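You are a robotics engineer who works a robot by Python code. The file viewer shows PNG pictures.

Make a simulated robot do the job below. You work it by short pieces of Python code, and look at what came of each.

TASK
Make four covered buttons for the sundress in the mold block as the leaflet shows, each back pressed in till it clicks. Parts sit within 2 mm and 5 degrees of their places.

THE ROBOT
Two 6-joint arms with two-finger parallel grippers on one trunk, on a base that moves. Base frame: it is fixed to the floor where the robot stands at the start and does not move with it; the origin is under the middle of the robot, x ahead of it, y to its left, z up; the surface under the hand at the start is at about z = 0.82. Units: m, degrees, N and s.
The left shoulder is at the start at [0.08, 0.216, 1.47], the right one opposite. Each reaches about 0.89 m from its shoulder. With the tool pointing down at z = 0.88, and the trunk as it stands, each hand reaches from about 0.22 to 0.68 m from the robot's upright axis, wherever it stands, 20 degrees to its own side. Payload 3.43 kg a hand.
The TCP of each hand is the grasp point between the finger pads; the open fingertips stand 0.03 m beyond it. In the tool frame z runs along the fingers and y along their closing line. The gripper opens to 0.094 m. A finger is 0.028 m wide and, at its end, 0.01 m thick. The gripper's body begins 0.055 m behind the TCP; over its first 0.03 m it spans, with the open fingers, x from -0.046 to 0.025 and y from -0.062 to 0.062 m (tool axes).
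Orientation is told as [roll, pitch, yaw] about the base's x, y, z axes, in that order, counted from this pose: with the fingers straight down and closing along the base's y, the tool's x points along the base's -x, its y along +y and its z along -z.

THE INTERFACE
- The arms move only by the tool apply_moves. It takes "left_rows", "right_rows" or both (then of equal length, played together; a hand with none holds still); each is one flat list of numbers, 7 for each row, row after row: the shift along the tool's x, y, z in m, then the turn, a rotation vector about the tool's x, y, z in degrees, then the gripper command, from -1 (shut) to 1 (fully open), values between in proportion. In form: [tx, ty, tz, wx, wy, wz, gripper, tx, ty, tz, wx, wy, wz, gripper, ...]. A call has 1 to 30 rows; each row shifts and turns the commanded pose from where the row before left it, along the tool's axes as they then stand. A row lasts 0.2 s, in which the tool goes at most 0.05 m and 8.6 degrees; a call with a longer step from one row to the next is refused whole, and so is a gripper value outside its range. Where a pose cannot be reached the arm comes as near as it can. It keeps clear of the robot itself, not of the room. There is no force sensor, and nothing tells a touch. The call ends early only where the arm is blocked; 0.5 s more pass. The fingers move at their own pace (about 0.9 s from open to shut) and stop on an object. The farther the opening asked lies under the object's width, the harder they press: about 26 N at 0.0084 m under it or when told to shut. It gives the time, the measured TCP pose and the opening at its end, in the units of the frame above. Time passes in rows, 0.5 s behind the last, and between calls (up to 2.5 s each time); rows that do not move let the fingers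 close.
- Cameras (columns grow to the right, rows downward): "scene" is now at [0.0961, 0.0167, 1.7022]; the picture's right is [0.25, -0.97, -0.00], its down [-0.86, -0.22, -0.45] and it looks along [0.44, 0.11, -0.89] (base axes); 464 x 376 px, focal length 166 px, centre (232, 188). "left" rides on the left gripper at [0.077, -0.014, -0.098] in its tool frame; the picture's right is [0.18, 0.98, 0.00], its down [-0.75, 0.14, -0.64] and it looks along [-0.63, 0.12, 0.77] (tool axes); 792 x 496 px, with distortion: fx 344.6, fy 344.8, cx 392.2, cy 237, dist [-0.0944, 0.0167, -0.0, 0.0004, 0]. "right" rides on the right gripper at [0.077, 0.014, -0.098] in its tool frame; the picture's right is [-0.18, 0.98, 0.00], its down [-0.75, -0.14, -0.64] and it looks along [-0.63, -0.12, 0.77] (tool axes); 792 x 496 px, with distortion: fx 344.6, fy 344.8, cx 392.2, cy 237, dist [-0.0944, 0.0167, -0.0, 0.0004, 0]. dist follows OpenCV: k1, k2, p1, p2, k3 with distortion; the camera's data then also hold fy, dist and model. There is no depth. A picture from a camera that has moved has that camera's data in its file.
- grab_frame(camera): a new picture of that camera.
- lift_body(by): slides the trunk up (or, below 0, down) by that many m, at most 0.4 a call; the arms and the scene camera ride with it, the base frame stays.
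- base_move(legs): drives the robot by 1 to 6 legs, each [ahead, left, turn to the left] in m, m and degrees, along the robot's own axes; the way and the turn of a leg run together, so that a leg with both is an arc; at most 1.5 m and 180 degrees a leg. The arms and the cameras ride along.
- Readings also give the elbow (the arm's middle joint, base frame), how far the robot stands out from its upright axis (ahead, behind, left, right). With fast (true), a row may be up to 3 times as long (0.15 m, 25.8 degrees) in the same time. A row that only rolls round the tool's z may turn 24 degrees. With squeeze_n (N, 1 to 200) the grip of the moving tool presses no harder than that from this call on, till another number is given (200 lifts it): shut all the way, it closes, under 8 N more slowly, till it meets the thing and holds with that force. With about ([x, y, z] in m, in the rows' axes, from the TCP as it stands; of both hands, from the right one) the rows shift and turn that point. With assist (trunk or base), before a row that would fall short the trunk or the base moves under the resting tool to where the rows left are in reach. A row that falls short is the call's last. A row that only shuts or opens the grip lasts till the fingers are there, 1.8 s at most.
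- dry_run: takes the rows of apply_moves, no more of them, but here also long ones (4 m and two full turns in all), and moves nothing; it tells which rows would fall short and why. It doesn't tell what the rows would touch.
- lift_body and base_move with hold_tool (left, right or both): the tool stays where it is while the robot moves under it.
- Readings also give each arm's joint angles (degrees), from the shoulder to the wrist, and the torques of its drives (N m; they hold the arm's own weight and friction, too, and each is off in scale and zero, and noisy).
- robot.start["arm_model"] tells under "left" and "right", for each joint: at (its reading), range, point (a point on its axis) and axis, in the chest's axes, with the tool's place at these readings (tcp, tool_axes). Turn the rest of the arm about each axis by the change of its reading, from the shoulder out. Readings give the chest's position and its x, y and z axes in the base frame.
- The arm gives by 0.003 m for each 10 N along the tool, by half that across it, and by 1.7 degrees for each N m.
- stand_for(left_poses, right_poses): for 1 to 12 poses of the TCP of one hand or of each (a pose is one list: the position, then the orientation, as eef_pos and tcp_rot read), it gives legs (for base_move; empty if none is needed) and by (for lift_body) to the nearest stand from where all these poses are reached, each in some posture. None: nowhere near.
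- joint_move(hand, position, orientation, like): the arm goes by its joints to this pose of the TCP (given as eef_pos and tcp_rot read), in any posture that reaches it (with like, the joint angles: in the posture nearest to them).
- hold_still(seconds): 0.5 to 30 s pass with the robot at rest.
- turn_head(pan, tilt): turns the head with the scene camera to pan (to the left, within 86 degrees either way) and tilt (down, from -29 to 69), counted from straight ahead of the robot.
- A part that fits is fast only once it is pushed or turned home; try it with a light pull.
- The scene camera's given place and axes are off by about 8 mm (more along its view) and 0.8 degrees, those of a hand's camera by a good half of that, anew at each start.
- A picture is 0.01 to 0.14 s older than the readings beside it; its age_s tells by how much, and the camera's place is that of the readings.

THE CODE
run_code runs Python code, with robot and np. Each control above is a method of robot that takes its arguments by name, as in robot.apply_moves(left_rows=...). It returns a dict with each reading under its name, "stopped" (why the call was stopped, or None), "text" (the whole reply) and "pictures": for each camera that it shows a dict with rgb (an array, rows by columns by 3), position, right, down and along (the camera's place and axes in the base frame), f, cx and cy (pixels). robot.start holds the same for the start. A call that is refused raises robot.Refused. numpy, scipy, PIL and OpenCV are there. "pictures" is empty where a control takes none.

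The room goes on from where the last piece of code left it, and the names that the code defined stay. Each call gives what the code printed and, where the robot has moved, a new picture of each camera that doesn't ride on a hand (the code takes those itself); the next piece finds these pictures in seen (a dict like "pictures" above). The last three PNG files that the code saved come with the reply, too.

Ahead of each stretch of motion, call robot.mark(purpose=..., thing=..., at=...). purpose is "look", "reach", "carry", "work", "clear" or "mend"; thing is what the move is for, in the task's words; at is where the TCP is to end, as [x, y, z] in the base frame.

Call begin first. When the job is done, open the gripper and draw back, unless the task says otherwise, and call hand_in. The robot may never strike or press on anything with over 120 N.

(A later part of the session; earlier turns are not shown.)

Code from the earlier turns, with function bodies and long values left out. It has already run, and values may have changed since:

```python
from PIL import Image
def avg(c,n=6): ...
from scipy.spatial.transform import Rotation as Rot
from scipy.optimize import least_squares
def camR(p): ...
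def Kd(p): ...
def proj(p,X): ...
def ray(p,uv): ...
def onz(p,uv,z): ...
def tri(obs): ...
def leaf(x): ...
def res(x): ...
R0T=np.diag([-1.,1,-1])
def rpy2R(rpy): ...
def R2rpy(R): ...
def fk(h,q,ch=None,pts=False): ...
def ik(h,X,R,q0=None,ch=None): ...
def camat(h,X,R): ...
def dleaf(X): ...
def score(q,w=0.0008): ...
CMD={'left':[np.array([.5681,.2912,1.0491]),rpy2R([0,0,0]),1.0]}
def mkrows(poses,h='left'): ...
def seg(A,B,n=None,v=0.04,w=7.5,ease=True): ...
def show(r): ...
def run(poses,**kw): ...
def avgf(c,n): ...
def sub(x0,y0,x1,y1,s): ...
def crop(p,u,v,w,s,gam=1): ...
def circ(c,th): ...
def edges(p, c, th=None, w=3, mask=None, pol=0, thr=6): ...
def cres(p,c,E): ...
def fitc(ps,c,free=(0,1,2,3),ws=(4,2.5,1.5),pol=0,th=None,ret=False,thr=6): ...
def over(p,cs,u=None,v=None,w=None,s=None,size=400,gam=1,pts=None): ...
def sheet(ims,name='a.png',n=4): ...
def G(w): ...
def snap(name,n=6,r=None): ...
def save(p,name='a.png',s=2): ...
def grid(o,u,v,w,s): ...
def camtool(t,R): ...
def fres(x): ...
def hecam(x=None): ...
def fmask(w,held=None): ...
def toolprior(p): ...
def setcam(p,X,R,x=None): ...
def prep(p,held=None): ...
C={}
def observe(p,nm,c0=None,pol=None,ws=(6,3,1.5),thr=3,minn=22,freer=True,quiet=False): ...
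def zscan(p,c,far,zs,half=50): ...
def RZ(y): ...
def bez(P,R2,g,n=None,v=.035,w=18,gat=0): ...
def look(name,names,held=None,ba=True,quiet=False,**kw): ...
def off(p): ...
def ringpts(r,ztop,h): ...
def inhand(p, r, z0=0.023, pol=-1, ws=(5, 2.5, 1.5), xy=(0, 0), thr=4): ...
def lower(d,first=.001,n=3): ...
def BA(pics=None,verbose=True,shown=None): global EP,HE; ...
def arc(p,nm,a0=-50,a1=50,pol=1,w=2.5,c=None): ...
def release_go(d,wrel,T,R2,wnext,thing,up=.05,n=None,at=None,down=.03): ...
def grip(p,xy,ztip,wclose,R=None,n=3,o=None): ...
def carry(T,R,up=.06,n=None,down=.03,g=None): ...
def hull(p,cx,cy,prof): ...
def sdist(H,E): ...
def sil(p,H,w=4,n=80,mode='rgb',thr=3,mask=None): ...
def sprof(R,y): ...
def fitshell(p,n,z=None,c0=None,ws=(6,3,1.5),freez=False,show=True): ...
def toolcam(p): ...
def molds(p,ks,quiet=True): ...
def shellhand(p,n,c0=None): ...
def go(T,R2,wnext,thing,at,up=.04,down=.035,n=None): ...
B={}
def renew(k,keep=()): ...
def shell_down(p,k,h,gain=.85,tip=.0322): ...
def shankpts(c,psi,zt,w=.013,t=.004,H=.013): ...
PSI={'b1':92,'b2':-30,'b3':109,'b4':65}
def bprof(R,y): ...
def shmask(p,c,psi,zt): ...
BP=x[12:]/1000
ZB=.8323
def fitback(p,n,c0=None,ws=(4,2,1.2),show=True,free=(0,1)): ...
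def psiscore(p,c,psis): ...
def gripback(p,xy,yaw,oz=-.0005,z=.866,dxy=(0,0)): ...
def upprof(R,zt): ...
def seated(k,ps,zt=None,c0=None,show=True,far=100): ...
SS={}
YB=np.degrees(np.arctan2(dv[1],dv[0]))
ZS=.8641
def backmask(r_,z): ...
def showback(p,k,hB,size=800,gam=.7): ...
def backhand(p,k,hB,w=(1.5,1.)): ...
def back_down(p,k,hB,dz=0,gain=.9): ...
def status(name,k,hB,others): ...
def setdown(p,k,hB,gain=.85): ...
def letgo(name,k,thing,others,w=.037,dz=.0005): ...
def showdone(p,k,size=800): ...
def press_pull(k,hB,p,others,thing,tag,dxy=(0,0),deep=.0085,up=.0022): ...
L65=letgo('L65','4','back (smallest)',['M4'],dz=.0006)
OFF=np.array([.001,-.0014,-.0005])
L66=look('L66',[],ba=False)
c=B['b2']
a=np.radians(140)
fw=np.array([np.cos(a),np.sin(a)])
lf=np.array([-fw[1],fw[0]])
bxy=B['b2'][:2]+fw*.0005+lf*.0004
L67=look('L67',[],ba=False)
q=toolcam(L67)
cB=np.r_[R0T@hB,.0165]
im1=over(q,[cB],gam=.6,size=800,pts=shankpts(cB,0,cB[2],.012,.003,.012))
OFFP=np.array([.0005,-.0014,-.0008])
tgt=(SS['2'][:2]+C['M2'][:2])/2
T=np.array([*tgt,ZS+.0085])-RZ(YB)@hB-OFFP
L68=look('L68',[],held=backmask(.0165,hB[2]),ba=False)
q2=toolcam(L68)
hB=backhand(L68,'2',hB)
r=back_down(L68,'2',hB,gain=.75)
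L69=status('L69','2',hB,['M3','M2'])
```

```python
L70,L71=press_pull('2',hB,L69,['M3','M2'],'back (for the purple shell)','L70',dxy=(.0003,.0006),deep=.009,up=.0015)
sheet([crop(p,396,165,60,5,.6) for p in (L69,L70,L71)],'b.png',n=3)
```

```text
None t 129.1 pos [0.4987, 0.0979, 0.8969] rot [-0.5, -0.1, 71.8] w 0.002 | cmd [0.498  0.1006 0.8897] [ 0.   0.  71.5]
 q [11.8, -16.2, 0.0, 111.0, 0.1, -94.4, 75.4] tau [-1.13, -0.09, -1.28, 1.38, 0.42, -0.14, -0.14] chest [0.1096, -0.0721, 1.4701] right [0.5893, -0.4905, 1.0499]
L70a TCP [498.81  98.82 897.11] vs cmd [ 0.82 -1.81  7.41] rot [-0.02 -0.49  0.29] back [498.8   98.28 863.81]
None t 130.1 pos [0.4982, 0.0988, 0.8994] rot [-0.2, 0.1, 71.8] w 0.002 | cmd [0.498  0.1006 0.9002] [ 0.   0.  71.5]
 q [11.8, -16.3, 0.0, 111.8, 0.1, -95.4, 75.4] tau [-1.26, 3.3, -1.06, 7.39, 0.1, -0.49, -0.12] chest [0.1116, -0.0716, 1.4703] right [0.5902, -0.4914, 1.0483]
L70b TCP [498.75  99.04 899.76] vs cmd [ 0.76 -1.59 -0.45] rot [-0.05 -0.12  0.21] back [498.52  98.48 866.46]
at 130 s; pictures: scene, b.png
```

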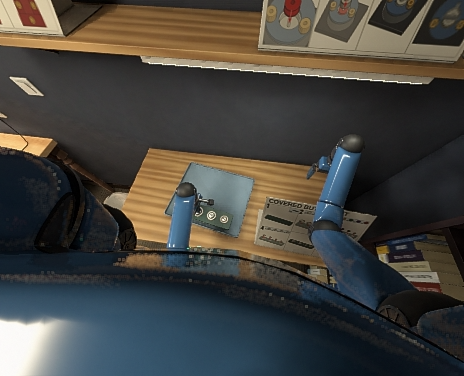

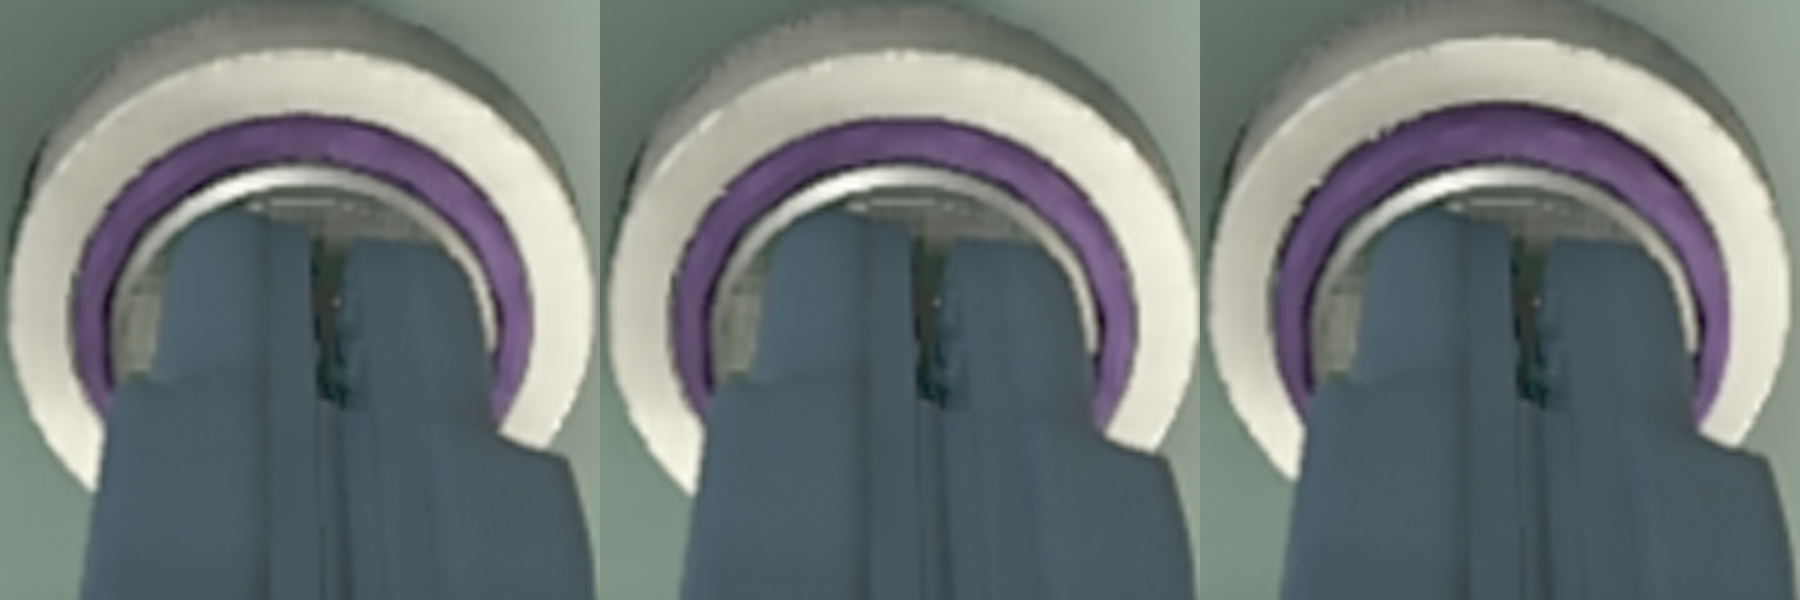

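```python
r=setdown(L71,'2',hB,gain=.8)
L72=status('L72','2',hB,['M3'])
print(C['p2'],fitc([L72],C['M2'],free=(0,1),pol=-1,ws=(3,1.5)))
sheet([crop(p,396,165,60,5,.6) for p in (L70,L71,L72)],'b.png',n=3)
X,R,g_=CMD['left'];TF=np.array([.49,.11,.975])
print(robot.dry_run(left_rows=mkrows(bez([X+[0,0,.04],TF],RZ(-15),g_)))['text'])
pc=camat('left',TF,RZ(-15));print(proj(pc,np.array([C['M'+k][:3] for k in '1234'])).round())
```

```text
d [ 0.6212  0.6348 -3.4572]
None t 130.8 pos [0.499, 0.1009, 0.8989] rot [-0.3, 0.1, 71.8] w 0.002 | cmd [0.4986 0.1013 0.8967] [ 0.   0.  71.5]
 q [12.1, -16.2, 0.0, 111.3, 0.1, -94.8, 75.0] tau [-1.78, 3.1, -1.09, 6.31, 0.13, -0.29, -0.09] chest [0.1115, -0.0717, 1.4704] right [0.5901, -0.4914, 1.0481]
L72 TCP [499.32 100.22 898.37] vs cmd [ 0.7  -1.05  1.62] rot [-0.15 -0.21  0.21] back [499.14  99.6  865.07]
[0.4993 0.0993 0.8495 0.0268] (array([0.4989, 0.0992, 0.8605, 0.026 ]), ([51], 0.19))
every row is in reach
[[491. 158.]
 [373. 129.]
 [254. 102.]
 [141.  80.]]
at 131 s; pictures: scene, b.png
```

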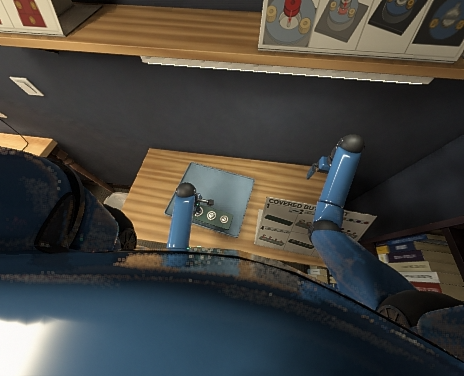

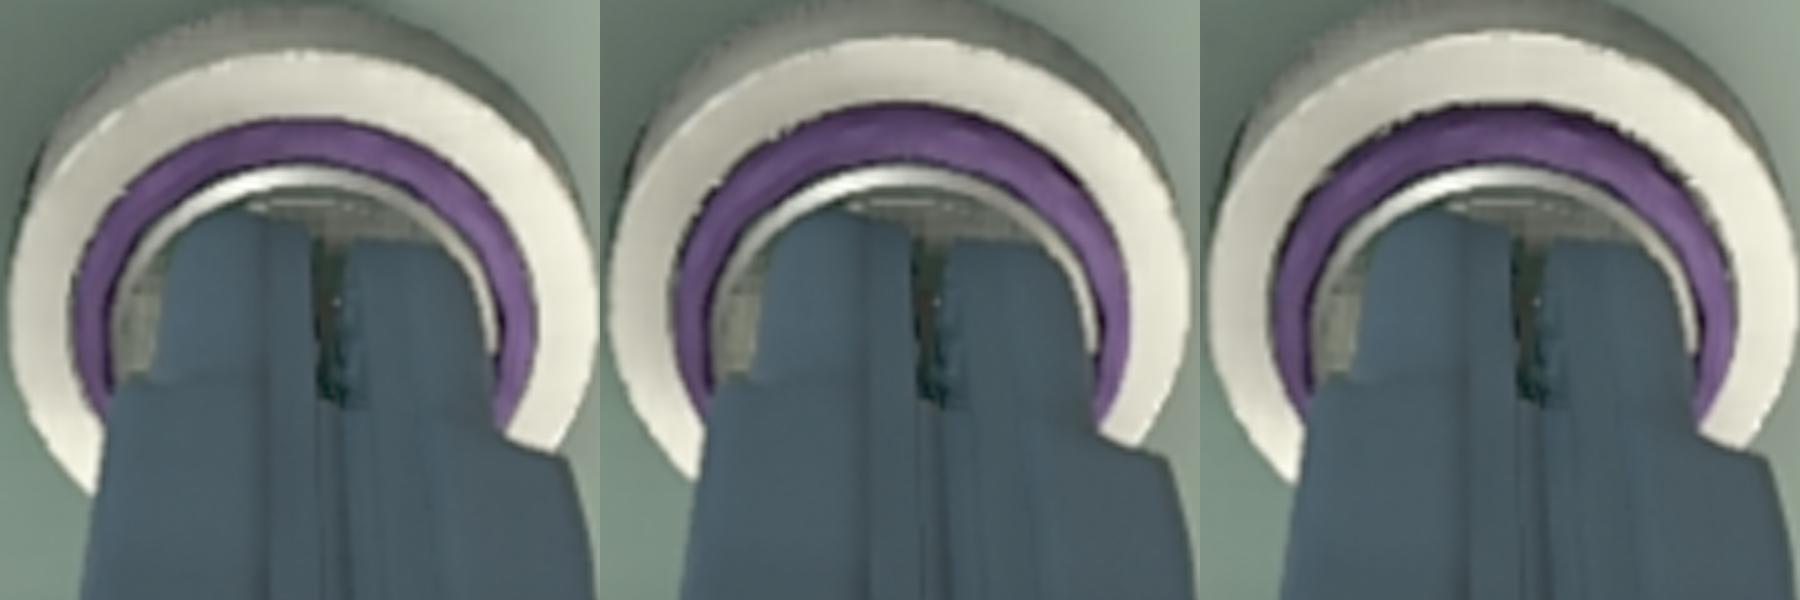

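```python
def tiltfit(p,c,pol=-1,ws=(3,1.5)):
    c1,info,Es=fitc([p],c,free=(0,1,2),ws=ws,pol=pol,ret=True);E=Es[0]
    def f(x):
        Rt=Rot.from_rotvec([x[3],x[4],0],degrees=True).as_matrix();qq=dict(p);qq['position']=Rt.T@(p['position']-x[:3]/1000);qq['right'],qq['down'],qq['along']=(Rt.T@camR(p)).T
        return cres(qq,[0,0,0,c[3]],E)
    s=least_squares(f,np.r_[c1[:3]*1000,0,0],loss='cauchy',f_scale=.3)
    print(p['name'],(c1*1000).round(2),info,'tilted',s.x.round(2),np.median(abs(s.fun)).round(2));return s.x
for p in (L68,L69,L70,L71,L72): tiltfit(p,C['M2'])
sheet([over(p,[C['M2'],C['p2']],size=800,gam=.6) for p in (L70,L72)],'b.png',n=2)
```

```text
L68 [498.77  99.   860.58  25.97] ([50], 0.1) tilted [498.75  99.02 860.39  -0.27   0.52] 0.1
L69 [498.77  98.93 860.76  25.97] ([49], 0.09) tilted [498.77  98.91 860.64  -0.39   0.43] 0.1
L70a [498.78  98.89 860.71  25.97] ([49], 0.11) tilted [498.76  98.86 860.44  -0.77   0.87] 0.1
L70b [498.75  98.99 860.53  25.97] ([51], 0.1) tilted [498.74  98.92 860.45  -0.62   0.53] 0.07
L72 [498.89  98.8  861.67  25.97] ([51], 0.11) tilted [498.89  98.82 861.52  -0.14   0.67] 0.1
at 131 s; pictures: b.png
```

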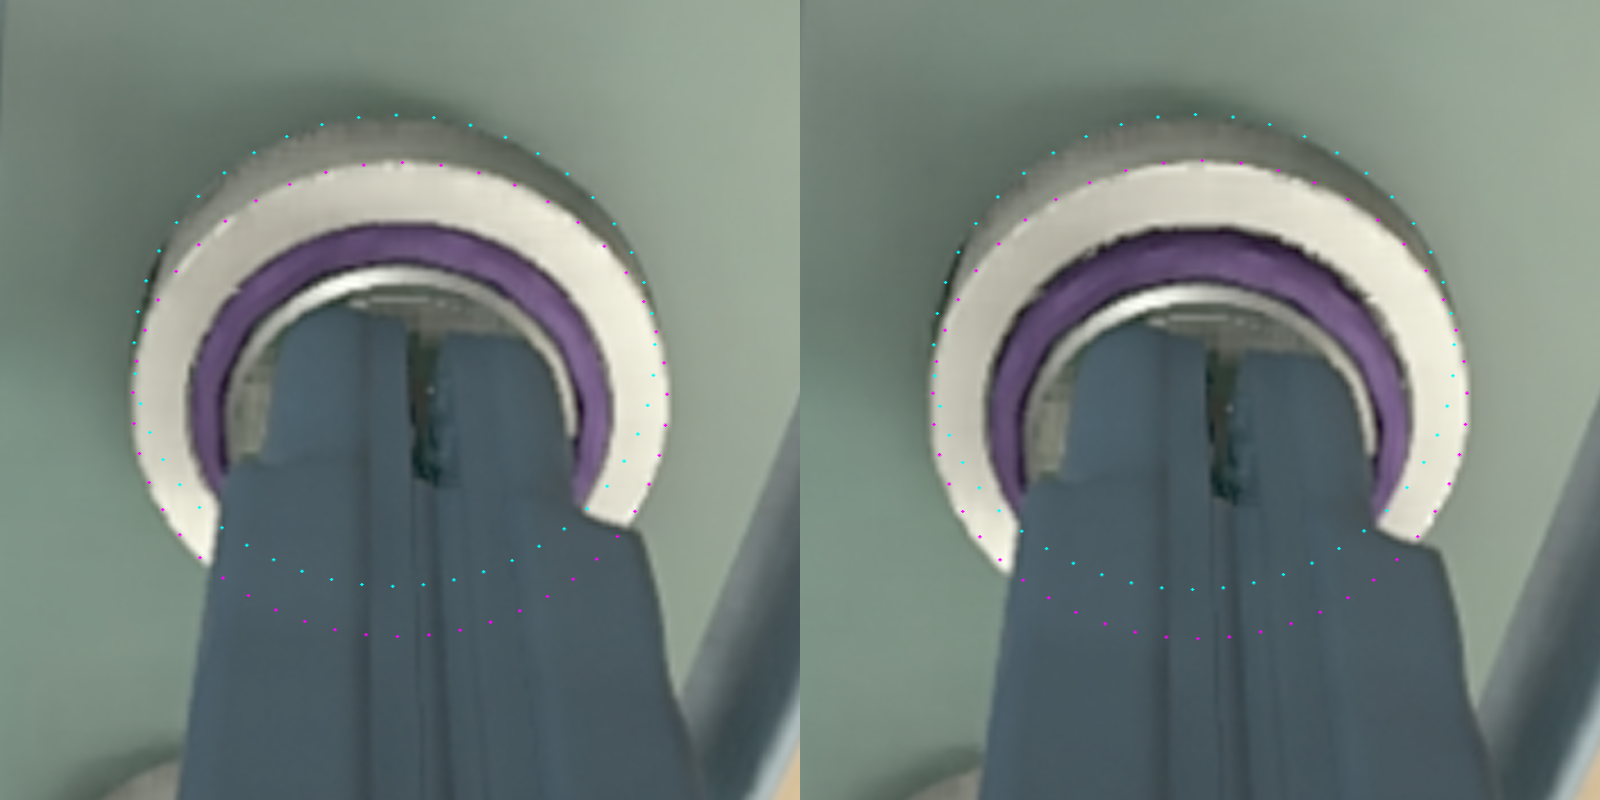

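```python
L73=letgo('L73','2','back (for the purple shell)',['M3','M2'],dz=.0006)
X,R,g_=CMD['left'];TF=np.array([.48,.09,.975])
path=bez([X+[0,0,.05],TF],RZ(-15),1.0,gat=.4)
d=robot.dry_run(left_rows=mkrows(path))['text'];print(d);assert 'short' not in d
robot.mark(purpose='clear',thing='covered buttons',at=list(TF))
r=run(path)
L74=look('L74',[],ba=False)
for k in '1234': observe(L74,'M'+k,pol=-1,ws=(4,2,1.5),freer=False)
BA();save(L74)
sheet([showdone(L74,k,size=800) for k in '1234'],'b.png',n=2)
```

```text
None t 131.7 pos [0.4992, 0.1007, 0.8987] rot [-0.3, 0.1, 71.8] w 0.0371 | cmd [0.4986 0.1013 0.8973] [ 0.   0.  71.5]
 q [12.1, -16.2, 0.0, 111.3, 0.1, -94.8, 75.1] tau [-1.52, 3.6, -0.68, 7.28, 0.08, -0.51, -0.11] chest [0.1119, -0.0715, 1.4703] right [0.5903, -0.4913, 1.048]
L73 M3 [0.475  0.0275 0.8605 0.0229] [0.1 0.4 0.  0. ] 28 0.19
L73 M2 [0.499  0.0997 0.8605 0.026 ] [0.3 0.7 0.  0. ] 29 0.36
HE [-3.23 -2.24 -0.38 -0.3   0.15 -0.19 -0.35  0.75] rms px [0.24 0.19 0.18 0.18] z {'M': 860.5, 'm': 846.5, 'p': 849.5}
M3[475.   27.1 860.5  22.9]  M2[498.9  99.2 860.5  26. ]
L73 [-0.12 -0.37 -0.17 -0.    0.    0.  ] vs cmd [ 0.9 -1.2  0.9] [-0.15 -0.2   0.24]
every row is in reach
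None t 135.6 pos [0.478, 0.088, 0.9741] rot [0.0, -0.2, -15.0] w 0.0939 | cmd [0.48  0.09  0.975] [  0.   0. -15.]
 q [8.7, -18.2, 0.0, 126.6, -0.1, -108.3, -8.2] tau [-1.32, 3.24, -0.76, 7.41, -0.02, -0.52, -0.13] chest [0.1118, -0.0715, 1.4703] right [0.5903, -0.4913, 1.0479]
L74 M1 [0.5246 0.1775 0.8605 0.029 ] [-0.6  0.3  0.   0. ] 65 0.06
L74 M2 [0.4982 0.0991 0.8605 0.026 ] [-0.7 -0.1  0.   0. ] 88 0.07
L74 M3 [0.4745 0.0271 0.8605 0.0229] [-0.5 -0.1  0.   0. ] 76 0.09
L74 M4 [ 0.4526 -0.0394  0.8605  0.02  ] [-0.6 -0.   0.   0. ] 88 0.1
HE [-3.24 -2.23 -0.36 -0.3   0.15 -0.2  -0.35  0.75] rms px [0.19 0.18 0.21 0.14] z {'M': 860.5, 'm': 846.5, 'p': 849.5}
M1[525.1 177.3 860.5  29. ]  M2[498.8  99.2 860.5  26. ]  M3[475.   27.1 860.5  22.9]  M4[453.1 -39.3 860.5  20. ]
L74 [ 0.56  0.06 -0.17 -0.03 -0.02 -0.04] vs cmd [-0.6 -1.6 -1. ] [ 0.03 -0.15 -0.  ]
at 136 s; pictures: scene, a.png, b.png
```

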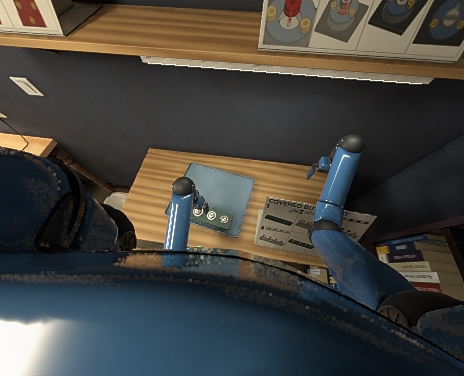

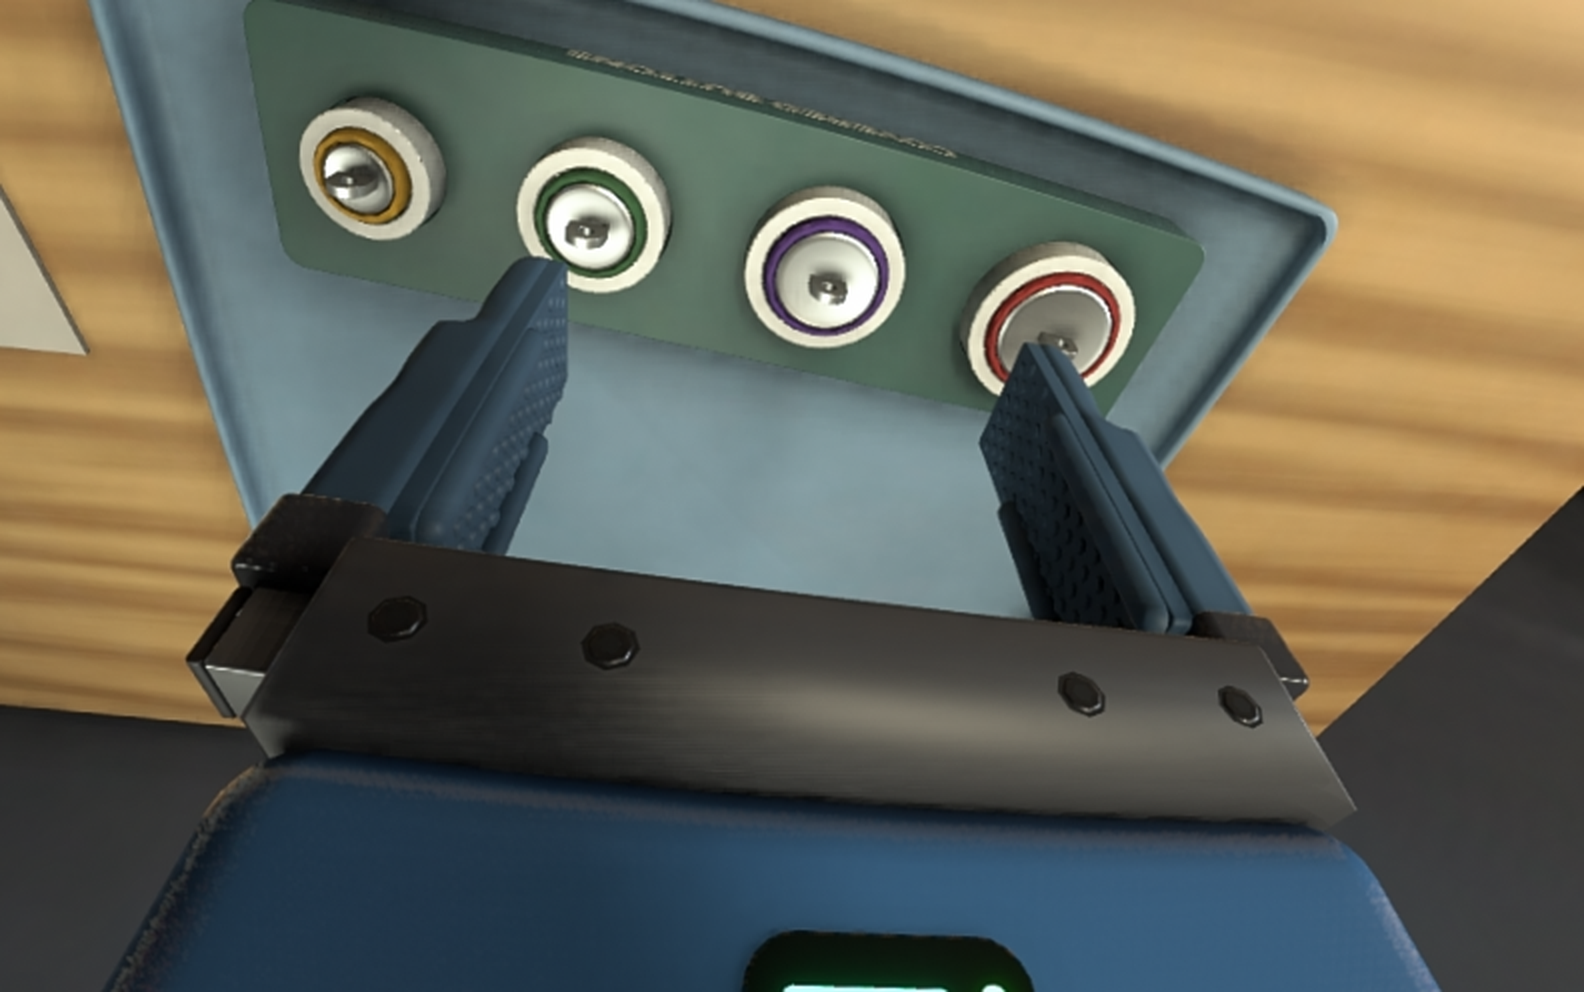

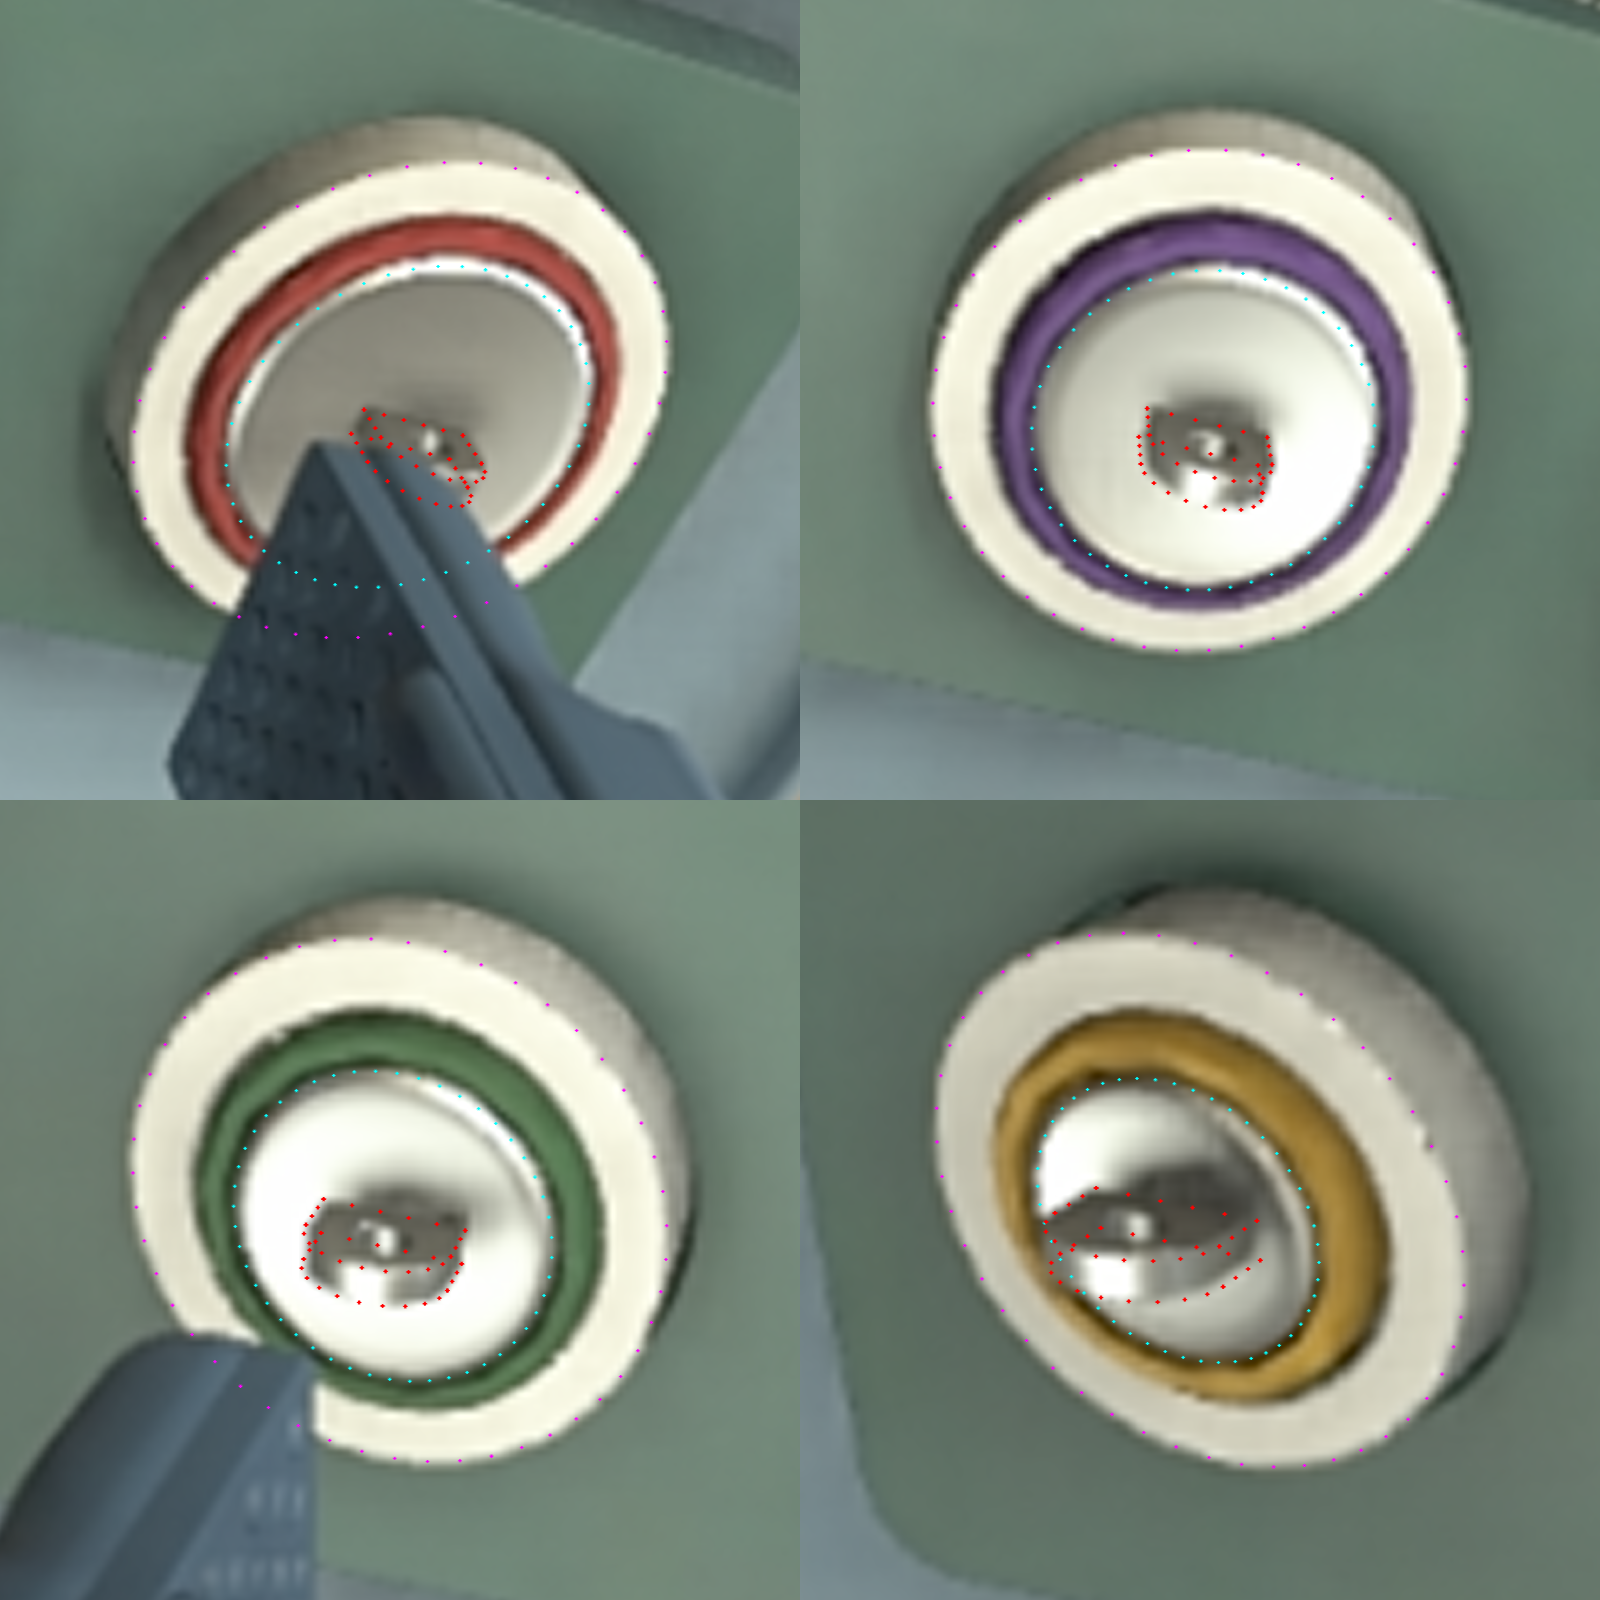

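```python
for k in '1234':
    print(k,'mold off pocket mm',((C['M'+k]-C['p'+k])[:2]*1000).round(2));tiltfit(L74,C['M'+k],ws=(1.5,))
    seated(k,[L74],zt=ZS,far=110)
    c,info=fitc([L74],[*C['p'+k][:2],ZS-.0007,B['b'+k][3]-.0002],free=(0,1),ws=(1.5,1.),pol=-1);print(' back off pocket',((c-C['p'+k])[:2]*1000).round(2),info)
Image.fromarray(avg('scene',6)['rgb']).resize((1392,1128),Image.LANCZOS).save('a.png')
```

```text
1 mold off pocket mm [-0.15  0.19]
L74 [525.1  177.32 860.58  28.99] ([67], 0.08) tilted [525.11 177.33 860.54   0.07   0.13] 0.08
shell 1 [523.97 177.43 864.1 ] rel mold [-1.16  0.12  3.61] rel pocket [-1.3   0.31] [22] 0.09
 back off pocket [-0.79  0.42] ([61], 0.16)
2 mold off pocket mm [-0.49 -0.12]
L74 [498.74  99.12 860.55  25.97] ([90], 0.05) tilted [498.74  99.12 860.56  -0.04   0.03] 0.05
shell 2 [499.23  99.5  864.1 ] rel mold [0.43 0.33 3.61] rel pocket [-0.06  0.21] [48] 0.17
 back off pocket [-0.31  0.46] ([90], 0.17)
3 mold off pocket mm [-0.1  -0.14]
L74 [474.98  27.11 860.53  22.94] ([77], 0.09) tilted [475.06  27.03 860.29  -0.42  -0.18] 0.07
shell 3 [475.07  26.91 864.1 ] rel mold [ 0.12 -0.19  3.61] rel pocket [ 0.01 -0.33] [39] 0.35
 back off pocket [-0.15  0.17] ([75], 0.18)
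4 mold off pocket mm [ 0.28 -0.12]
L74 [453.13 -39.45 860.23  19.95] ([90], 0.1) tilted [453.25 -39.75 859.71  -0.55   0.14] 0.07
shell 4 [452.55 -39.82 864.1 ] rel mold [-0.54 -0.53  3.61] rel pocket [-0.26 -0.65] [39] 0.12
 back off pocket [-0.06 -0.52] ([81], 0.15)
at 136 s; pictures: a.png
```

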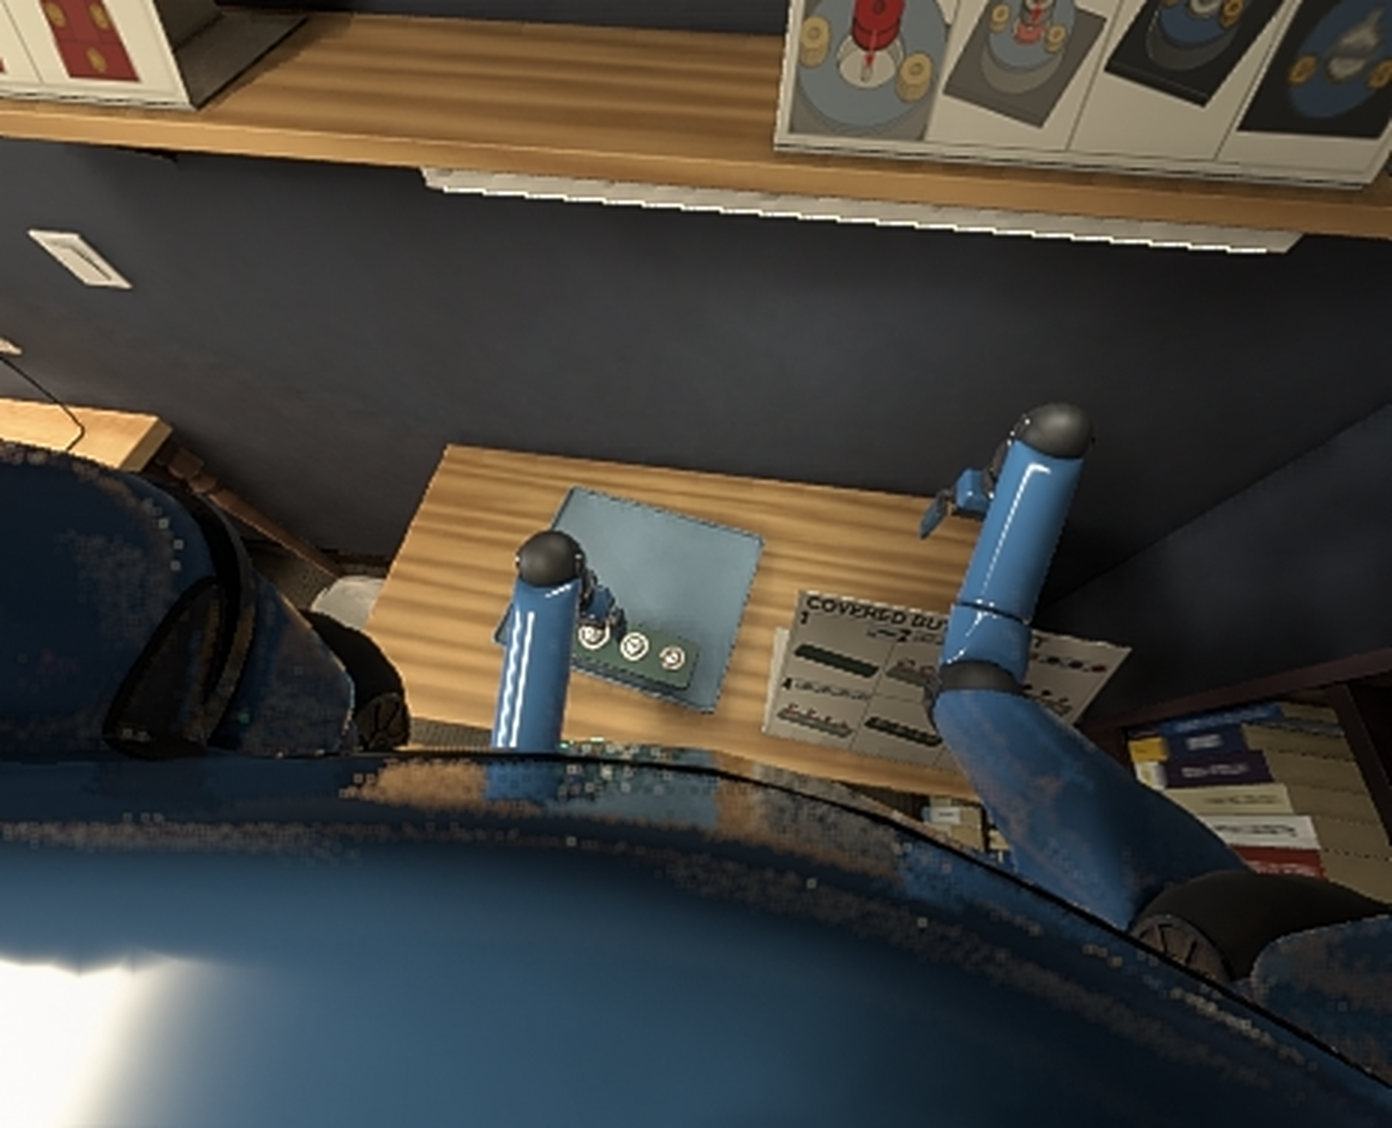

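Request:
hand_in()

```text
Handed in.
```

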